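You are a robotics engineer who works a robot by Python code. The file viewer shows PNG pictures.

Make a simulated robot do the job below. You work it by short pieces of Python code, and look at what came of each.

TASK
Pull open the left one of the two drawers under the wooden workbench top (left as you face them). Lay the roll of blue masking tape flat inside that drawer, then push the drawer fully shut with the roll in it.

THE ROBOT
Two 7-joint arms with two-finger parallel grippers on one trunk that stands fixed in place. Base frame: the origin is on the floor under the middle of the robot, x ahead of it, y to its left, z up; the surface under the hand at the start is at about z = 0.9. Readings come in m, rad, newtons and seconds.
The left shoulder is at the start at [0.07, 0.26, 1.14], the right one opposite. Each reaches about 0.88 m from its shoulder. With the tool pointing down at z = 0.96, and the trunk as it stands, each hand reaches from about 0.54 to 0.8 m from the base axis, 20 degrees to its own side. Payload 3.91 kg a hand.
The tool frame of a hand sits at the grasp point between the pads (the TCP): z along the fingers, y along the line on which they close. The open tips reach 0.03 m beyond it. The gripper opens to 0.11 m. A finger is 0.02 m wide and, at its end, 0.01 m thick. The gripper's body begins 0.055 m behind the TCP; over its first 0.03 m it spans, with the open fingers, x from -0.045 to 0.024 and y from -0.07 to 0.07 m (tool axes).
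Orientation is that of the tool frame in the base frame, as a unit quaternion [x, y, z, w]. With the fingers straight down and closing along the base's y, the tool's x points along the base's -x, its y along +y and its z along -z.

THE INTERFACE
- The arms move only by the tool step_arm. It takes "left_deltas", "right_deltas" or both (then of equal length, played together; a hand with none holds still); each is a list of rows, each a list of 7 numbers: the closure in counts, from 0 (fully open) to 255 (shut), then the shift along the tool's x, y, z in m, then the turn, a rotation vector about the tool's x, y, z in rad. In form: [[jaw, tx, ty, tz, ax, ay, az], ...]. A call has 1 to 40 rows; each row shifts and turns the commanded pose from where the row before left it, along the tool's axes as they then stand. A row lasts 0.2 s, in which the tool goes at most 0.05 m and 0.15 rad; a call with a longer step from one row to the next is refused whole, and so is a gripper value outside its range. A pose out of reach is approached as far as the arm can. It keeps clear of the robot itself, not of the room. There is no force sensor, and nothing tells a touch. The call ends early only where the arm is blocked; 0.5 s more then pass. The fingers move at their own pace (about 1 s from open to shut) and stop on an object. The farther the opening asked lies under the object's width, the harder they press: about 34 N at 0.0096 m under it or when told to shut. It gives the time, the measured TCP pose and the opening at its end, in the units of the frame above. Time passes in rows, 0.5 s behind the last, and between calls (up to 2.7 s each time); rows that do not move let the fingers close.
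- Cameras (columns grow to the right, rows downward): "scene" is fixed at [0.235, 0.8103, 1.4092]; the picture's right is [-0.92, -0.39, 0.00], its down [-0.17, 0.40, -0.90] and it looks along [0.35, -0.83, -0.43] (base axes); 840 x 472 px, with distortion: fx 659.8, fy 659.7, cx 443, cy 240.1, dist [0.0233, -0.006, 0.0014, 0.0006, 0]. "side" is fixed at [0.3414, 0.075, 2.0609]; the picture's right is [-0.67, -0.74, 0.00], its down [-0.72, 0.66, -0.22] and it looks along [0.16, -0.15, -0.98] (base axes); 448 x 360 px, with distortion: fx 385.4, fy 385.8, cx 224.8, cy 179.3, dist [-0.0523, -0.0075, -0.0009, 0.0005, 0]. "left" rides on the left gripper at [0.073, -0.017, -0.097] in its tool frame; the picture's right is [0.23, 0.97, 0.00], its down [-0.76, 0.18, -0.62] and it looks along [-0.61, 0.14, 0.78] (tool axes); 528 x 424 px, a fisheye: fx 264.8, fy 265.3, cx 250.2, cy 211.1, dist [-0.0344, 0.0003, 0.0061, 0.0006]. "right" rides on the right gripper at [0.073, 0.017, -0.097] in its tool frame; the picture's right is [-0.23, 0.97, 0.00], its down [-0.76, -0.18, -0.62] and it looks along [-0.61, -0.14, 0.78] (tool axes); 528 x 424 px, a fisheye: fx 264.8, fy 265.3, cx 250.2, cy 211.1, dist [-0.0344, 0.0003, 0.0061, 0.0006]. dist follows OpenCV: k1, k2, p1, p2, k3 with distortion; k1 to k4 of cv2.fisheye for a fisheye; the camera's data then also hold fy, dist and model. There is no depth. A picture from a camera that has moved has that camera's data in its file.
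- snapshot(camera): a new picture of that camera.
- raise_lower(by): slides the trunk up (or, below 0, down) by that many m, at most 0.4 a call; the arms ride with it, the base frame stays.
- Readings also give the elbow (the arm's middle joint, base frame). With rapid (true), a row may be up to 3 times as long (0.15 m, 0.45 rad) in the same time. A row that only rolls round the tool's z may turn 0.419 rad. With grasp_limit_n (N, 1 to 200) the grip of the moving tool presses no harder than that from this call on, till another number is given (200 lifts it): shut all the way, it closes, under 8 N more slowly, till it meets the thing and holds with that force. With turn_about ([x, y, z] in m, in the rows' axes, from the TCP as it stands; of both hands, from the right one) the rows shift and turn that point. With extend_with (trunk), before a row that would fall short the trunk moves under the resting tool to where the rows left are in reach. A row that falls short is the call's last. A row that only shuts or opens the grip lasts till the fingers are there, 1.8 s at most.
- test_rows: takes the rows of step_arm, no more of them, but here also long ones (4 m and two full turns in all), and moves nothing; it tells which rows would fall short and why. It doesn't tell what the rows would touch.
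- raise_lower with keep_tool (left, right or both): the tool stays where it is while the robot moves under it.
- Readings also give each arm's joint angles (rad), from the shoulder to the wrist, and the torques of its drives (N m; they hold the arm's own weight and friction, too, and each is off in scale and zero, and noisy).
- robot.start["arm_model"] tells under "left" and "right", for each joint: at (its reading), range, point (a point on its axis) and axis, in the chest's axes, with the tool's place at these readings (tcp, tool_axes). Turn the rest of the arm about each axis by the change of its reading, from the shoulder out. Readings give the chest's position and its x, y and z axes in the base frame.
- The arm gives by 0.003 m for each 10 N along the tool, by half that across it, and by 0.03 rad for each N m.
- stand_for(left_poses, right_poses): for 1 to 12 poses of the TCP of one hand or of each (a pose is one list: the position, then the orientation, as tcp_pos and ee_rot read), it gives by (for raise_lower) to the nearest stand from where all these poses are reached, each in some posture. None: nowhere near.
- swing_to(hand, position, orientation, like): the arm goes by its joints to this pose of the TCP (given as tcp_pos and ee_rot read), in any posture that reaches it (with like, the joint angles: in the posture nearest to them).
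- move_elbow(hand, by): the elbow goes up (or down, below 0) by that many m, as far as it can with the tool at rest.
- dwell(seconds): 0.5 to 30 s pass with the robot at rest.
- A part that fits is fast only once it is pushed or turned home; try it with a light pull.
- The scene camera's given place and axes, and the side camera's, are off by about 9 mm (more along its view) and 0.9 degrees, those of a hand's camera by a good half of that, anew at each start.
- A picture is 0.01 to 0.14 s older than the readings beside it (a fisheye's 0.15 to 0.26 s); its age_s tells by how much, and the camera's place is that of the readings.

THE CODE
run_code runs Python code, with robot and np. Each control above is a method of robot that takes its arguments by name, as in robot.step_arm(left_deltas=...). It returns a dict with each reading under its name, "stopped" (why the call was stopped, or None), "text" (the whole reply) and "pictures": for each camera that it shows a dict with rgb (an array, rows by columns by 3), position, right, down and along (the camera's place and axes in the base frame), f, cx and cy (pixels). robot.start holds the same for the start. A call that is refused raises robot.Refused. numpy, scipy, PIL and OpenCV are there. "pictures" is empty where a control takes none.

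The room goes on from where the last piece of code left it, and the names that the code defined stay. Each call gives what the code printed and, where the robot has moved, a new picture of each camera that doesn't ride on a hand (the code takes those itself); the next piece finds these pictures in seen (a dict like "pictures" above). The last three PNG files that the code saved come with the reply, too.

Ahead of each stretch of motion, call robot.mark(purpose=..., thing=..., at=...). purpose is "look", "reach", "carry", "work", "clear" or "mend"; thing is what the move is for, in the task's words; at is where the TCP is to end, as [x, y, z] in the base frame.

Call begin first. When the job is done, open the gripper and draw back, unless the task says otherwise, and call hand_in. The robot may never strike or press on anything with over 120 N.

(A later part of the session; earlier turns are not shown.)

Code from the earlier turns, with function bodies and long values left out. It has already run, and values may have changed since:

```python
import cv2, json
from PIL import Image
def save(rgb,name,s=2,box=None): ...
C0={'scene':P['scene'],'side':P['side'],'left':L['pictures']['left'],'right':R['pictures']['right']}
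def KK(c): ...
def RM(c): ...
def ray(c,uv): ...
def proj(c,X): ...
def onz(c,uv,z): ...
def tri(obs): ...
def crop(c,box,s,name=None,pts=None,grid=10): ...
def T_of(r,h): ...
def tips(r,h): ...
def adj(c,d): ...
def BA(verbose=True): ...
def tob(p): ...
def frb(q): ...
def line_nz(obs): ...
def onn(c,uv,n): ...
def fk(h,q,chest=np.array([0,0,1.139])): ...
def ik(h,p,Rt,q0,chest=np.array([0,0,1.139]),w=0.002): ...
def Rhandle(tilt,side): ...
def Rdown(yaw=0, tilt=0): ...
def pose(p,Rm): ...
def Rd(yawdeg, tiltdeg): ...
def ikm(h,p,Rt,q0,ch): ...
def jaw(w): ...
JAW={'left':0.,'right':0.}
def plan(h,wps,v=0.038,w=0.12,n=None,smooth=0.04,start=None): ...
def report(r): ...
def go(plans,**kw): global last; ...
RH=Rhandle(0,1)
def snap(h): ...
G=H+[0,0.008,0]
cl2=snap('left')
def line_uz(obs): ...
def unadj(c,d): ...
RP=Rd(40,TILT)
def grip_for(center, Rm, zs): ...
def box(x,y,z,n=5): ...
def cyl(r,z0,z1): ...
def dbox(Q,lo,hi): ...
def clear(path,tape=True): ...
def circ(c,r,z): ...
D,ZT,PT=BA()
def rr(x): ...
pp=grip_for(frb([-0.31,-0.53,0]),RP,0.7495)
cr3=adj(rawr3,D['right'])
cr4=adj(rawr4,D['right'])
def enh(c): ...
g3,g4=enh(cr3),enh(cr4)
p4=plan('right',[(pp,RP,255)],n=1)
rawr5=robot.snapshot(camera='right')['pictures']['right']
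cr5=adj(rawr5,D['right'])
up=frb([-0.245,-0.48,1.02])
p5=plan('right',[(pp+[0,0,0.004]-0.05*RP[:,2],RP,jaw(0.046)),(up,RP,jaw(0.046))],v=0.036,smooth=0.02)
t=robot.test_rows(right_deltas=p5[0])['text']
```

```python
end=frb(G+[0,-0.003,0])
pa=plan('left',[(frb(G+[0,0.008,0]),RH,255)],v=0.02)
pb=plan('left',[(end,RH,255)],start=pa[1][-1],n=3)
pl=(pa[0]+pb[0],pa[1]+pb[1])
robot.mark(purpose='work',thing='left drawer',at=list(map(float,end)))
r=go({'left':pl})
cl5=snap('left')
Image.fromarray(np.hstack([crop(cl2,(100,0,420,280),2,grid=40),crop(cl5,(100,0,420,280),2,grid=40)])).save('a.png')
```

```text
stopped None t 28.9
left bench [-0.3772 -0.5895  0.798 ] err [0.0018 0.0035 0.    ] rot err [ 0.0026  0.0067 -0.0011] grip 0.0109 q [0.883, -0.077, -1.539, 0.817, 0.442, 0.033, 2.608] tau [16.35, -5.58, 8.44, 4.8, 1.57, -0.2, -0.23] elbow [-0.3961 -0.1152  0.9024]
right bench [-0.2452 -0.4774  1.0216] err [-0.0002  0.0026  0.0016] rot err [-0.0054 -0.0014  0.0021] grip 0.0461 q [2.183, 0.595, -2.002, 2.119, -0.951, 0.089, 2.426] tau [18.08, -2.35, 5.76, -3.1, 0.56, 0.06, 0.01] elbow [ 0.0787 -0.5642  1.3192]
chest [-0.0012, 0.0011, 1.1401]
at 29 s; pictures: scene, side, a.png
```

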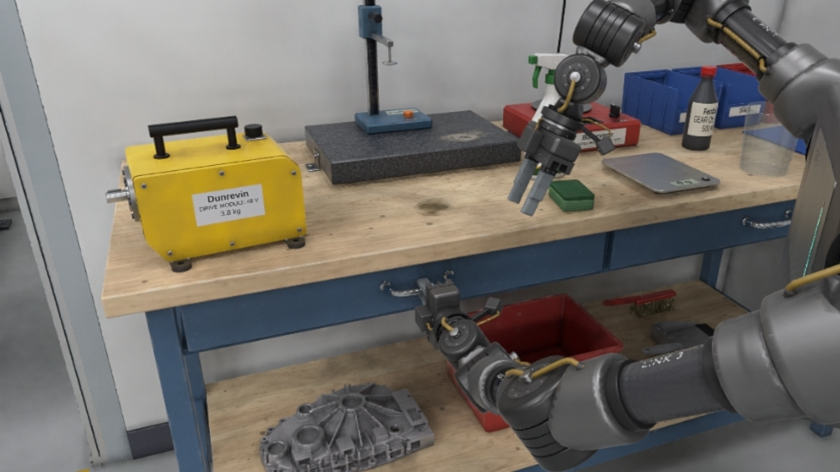

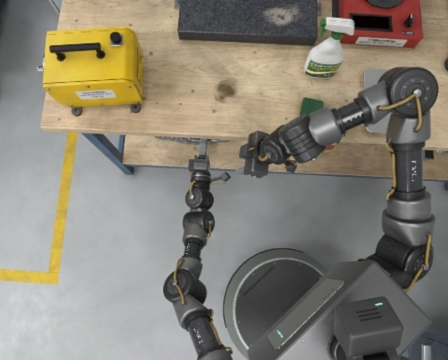

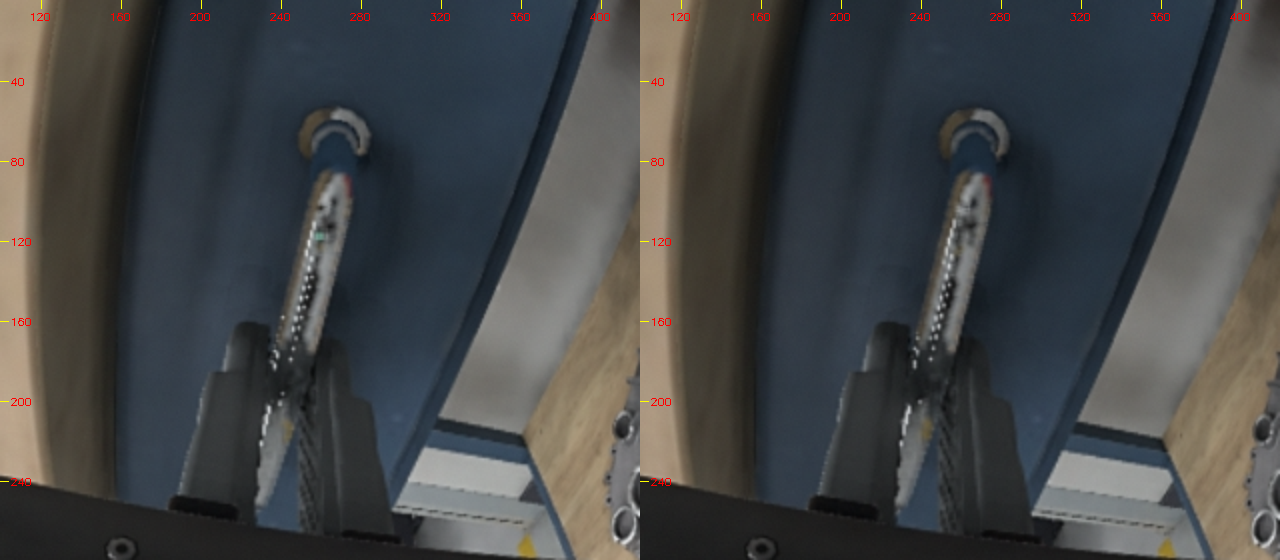

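```python
back=frb(G+[0,0.17,0]);JAW['left']=jaw(0.045)
pl=plan('left',[(frb(G+[0,0.06,0]),RH,jaw(0.045)),(back,RH,0)],v=0.03)
pl[0].insert(0,[jaw(0.045),0,0,0,0,0,0])
robot.mark(purpose='clear',thing='left drawer',at=list(map(float,back)))
r=go({'left':pl})
a=crop(C0['scene'],(130,200,700,370),2,grid=0);b=crop(robot.snapshot(camera='scene')['pictures']['scene'],(130,200,700,370),2,grid=0)
Image.fromarray(np.vstack([a,b])).save('a.png')
now=robot.snapshot(camera='scene')['pictures']['scene']
for nm,(x0,y0,x1,y1) in {'left post':(372,275,400,298),'right post':(438,264,458,282),'corner':(178,335,215,356)}.items():
    g=lambda c:cv2.cvtColor(c['rgb'],cv2.COLOR_RGB2GRAY).astype(np.float32)
    w=np.eye(2,3,dtype=np.float32);cc,w=cv2.findTransformECC(g(C0['scene'])[y0:y1,x0:x1].copy(),g(now)[y0:y1,x0:x1].copy(),w,cv2.MOTION_TRANSLATION);print(nm,round(cc,3),w[:,2])
```

```text
stopped None t 31.5
left bench [-0.3786 -0.4186  0.7981] err [0.0004 0.0014 0.0001] rot err [-0.0069 -0.0009 -0.0017] grip 0.1102 q [0.745, 0.387, -1.602, 1.606, 0.588, -0.213, 2.363] tau [11.51, -1.17, 8.81, 6.78, 1.1, 0.6, -0.17] elbow [-0.4898  0.0414  0.8727]
right bench [-0.2457 -0.4774  1.0212] err [-0.0007  0.0026  0.0012] rot err [-0.0051  0.0006  0.0066] grip 0.0461 q [2.182, 0.595, -2.002, 2.119, -0.951, 0.087, 2.426] tau [18.43, -2.91, 5.78, -3.26, 0.67, 0.09, -0.02] elbow [ 0.0787 -0.5642  1.3192]
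chest [0.0005, -0.0011, 1.1406]
left post 0.998 [-0.02   -0.0078]
right post 0.923 [-0.0505  0.0666]
corner 0.998 [-0.0264 -0.0647]
at 32 s; pictures: scene, side, a.png
```

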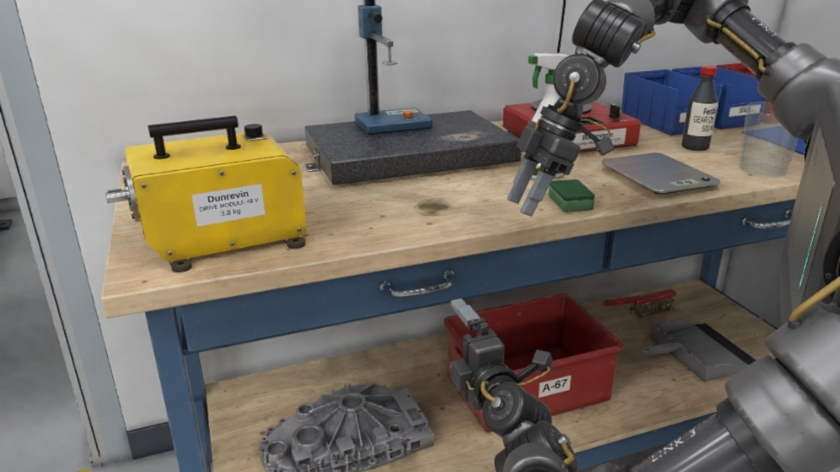

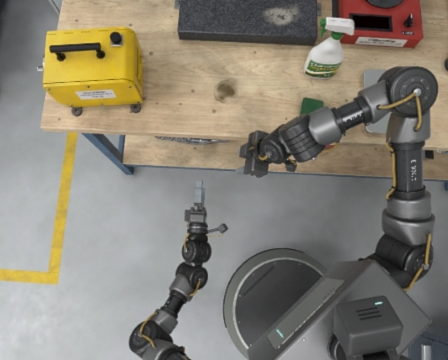

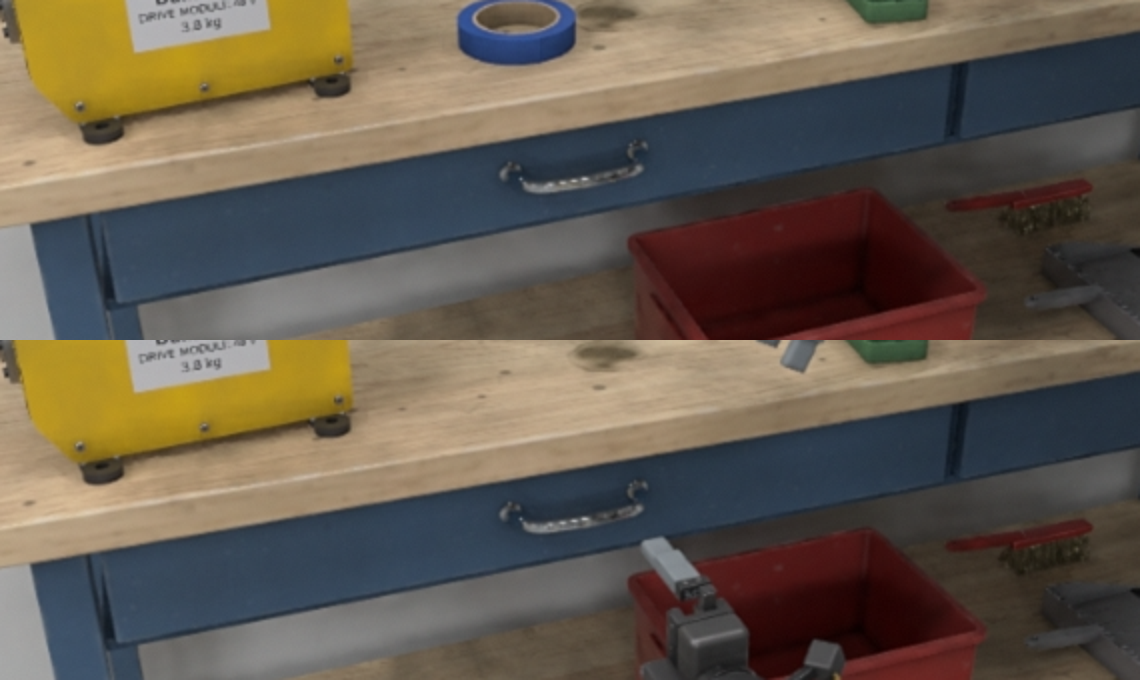

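Request:
hand_in()

```text
Handed in.
```

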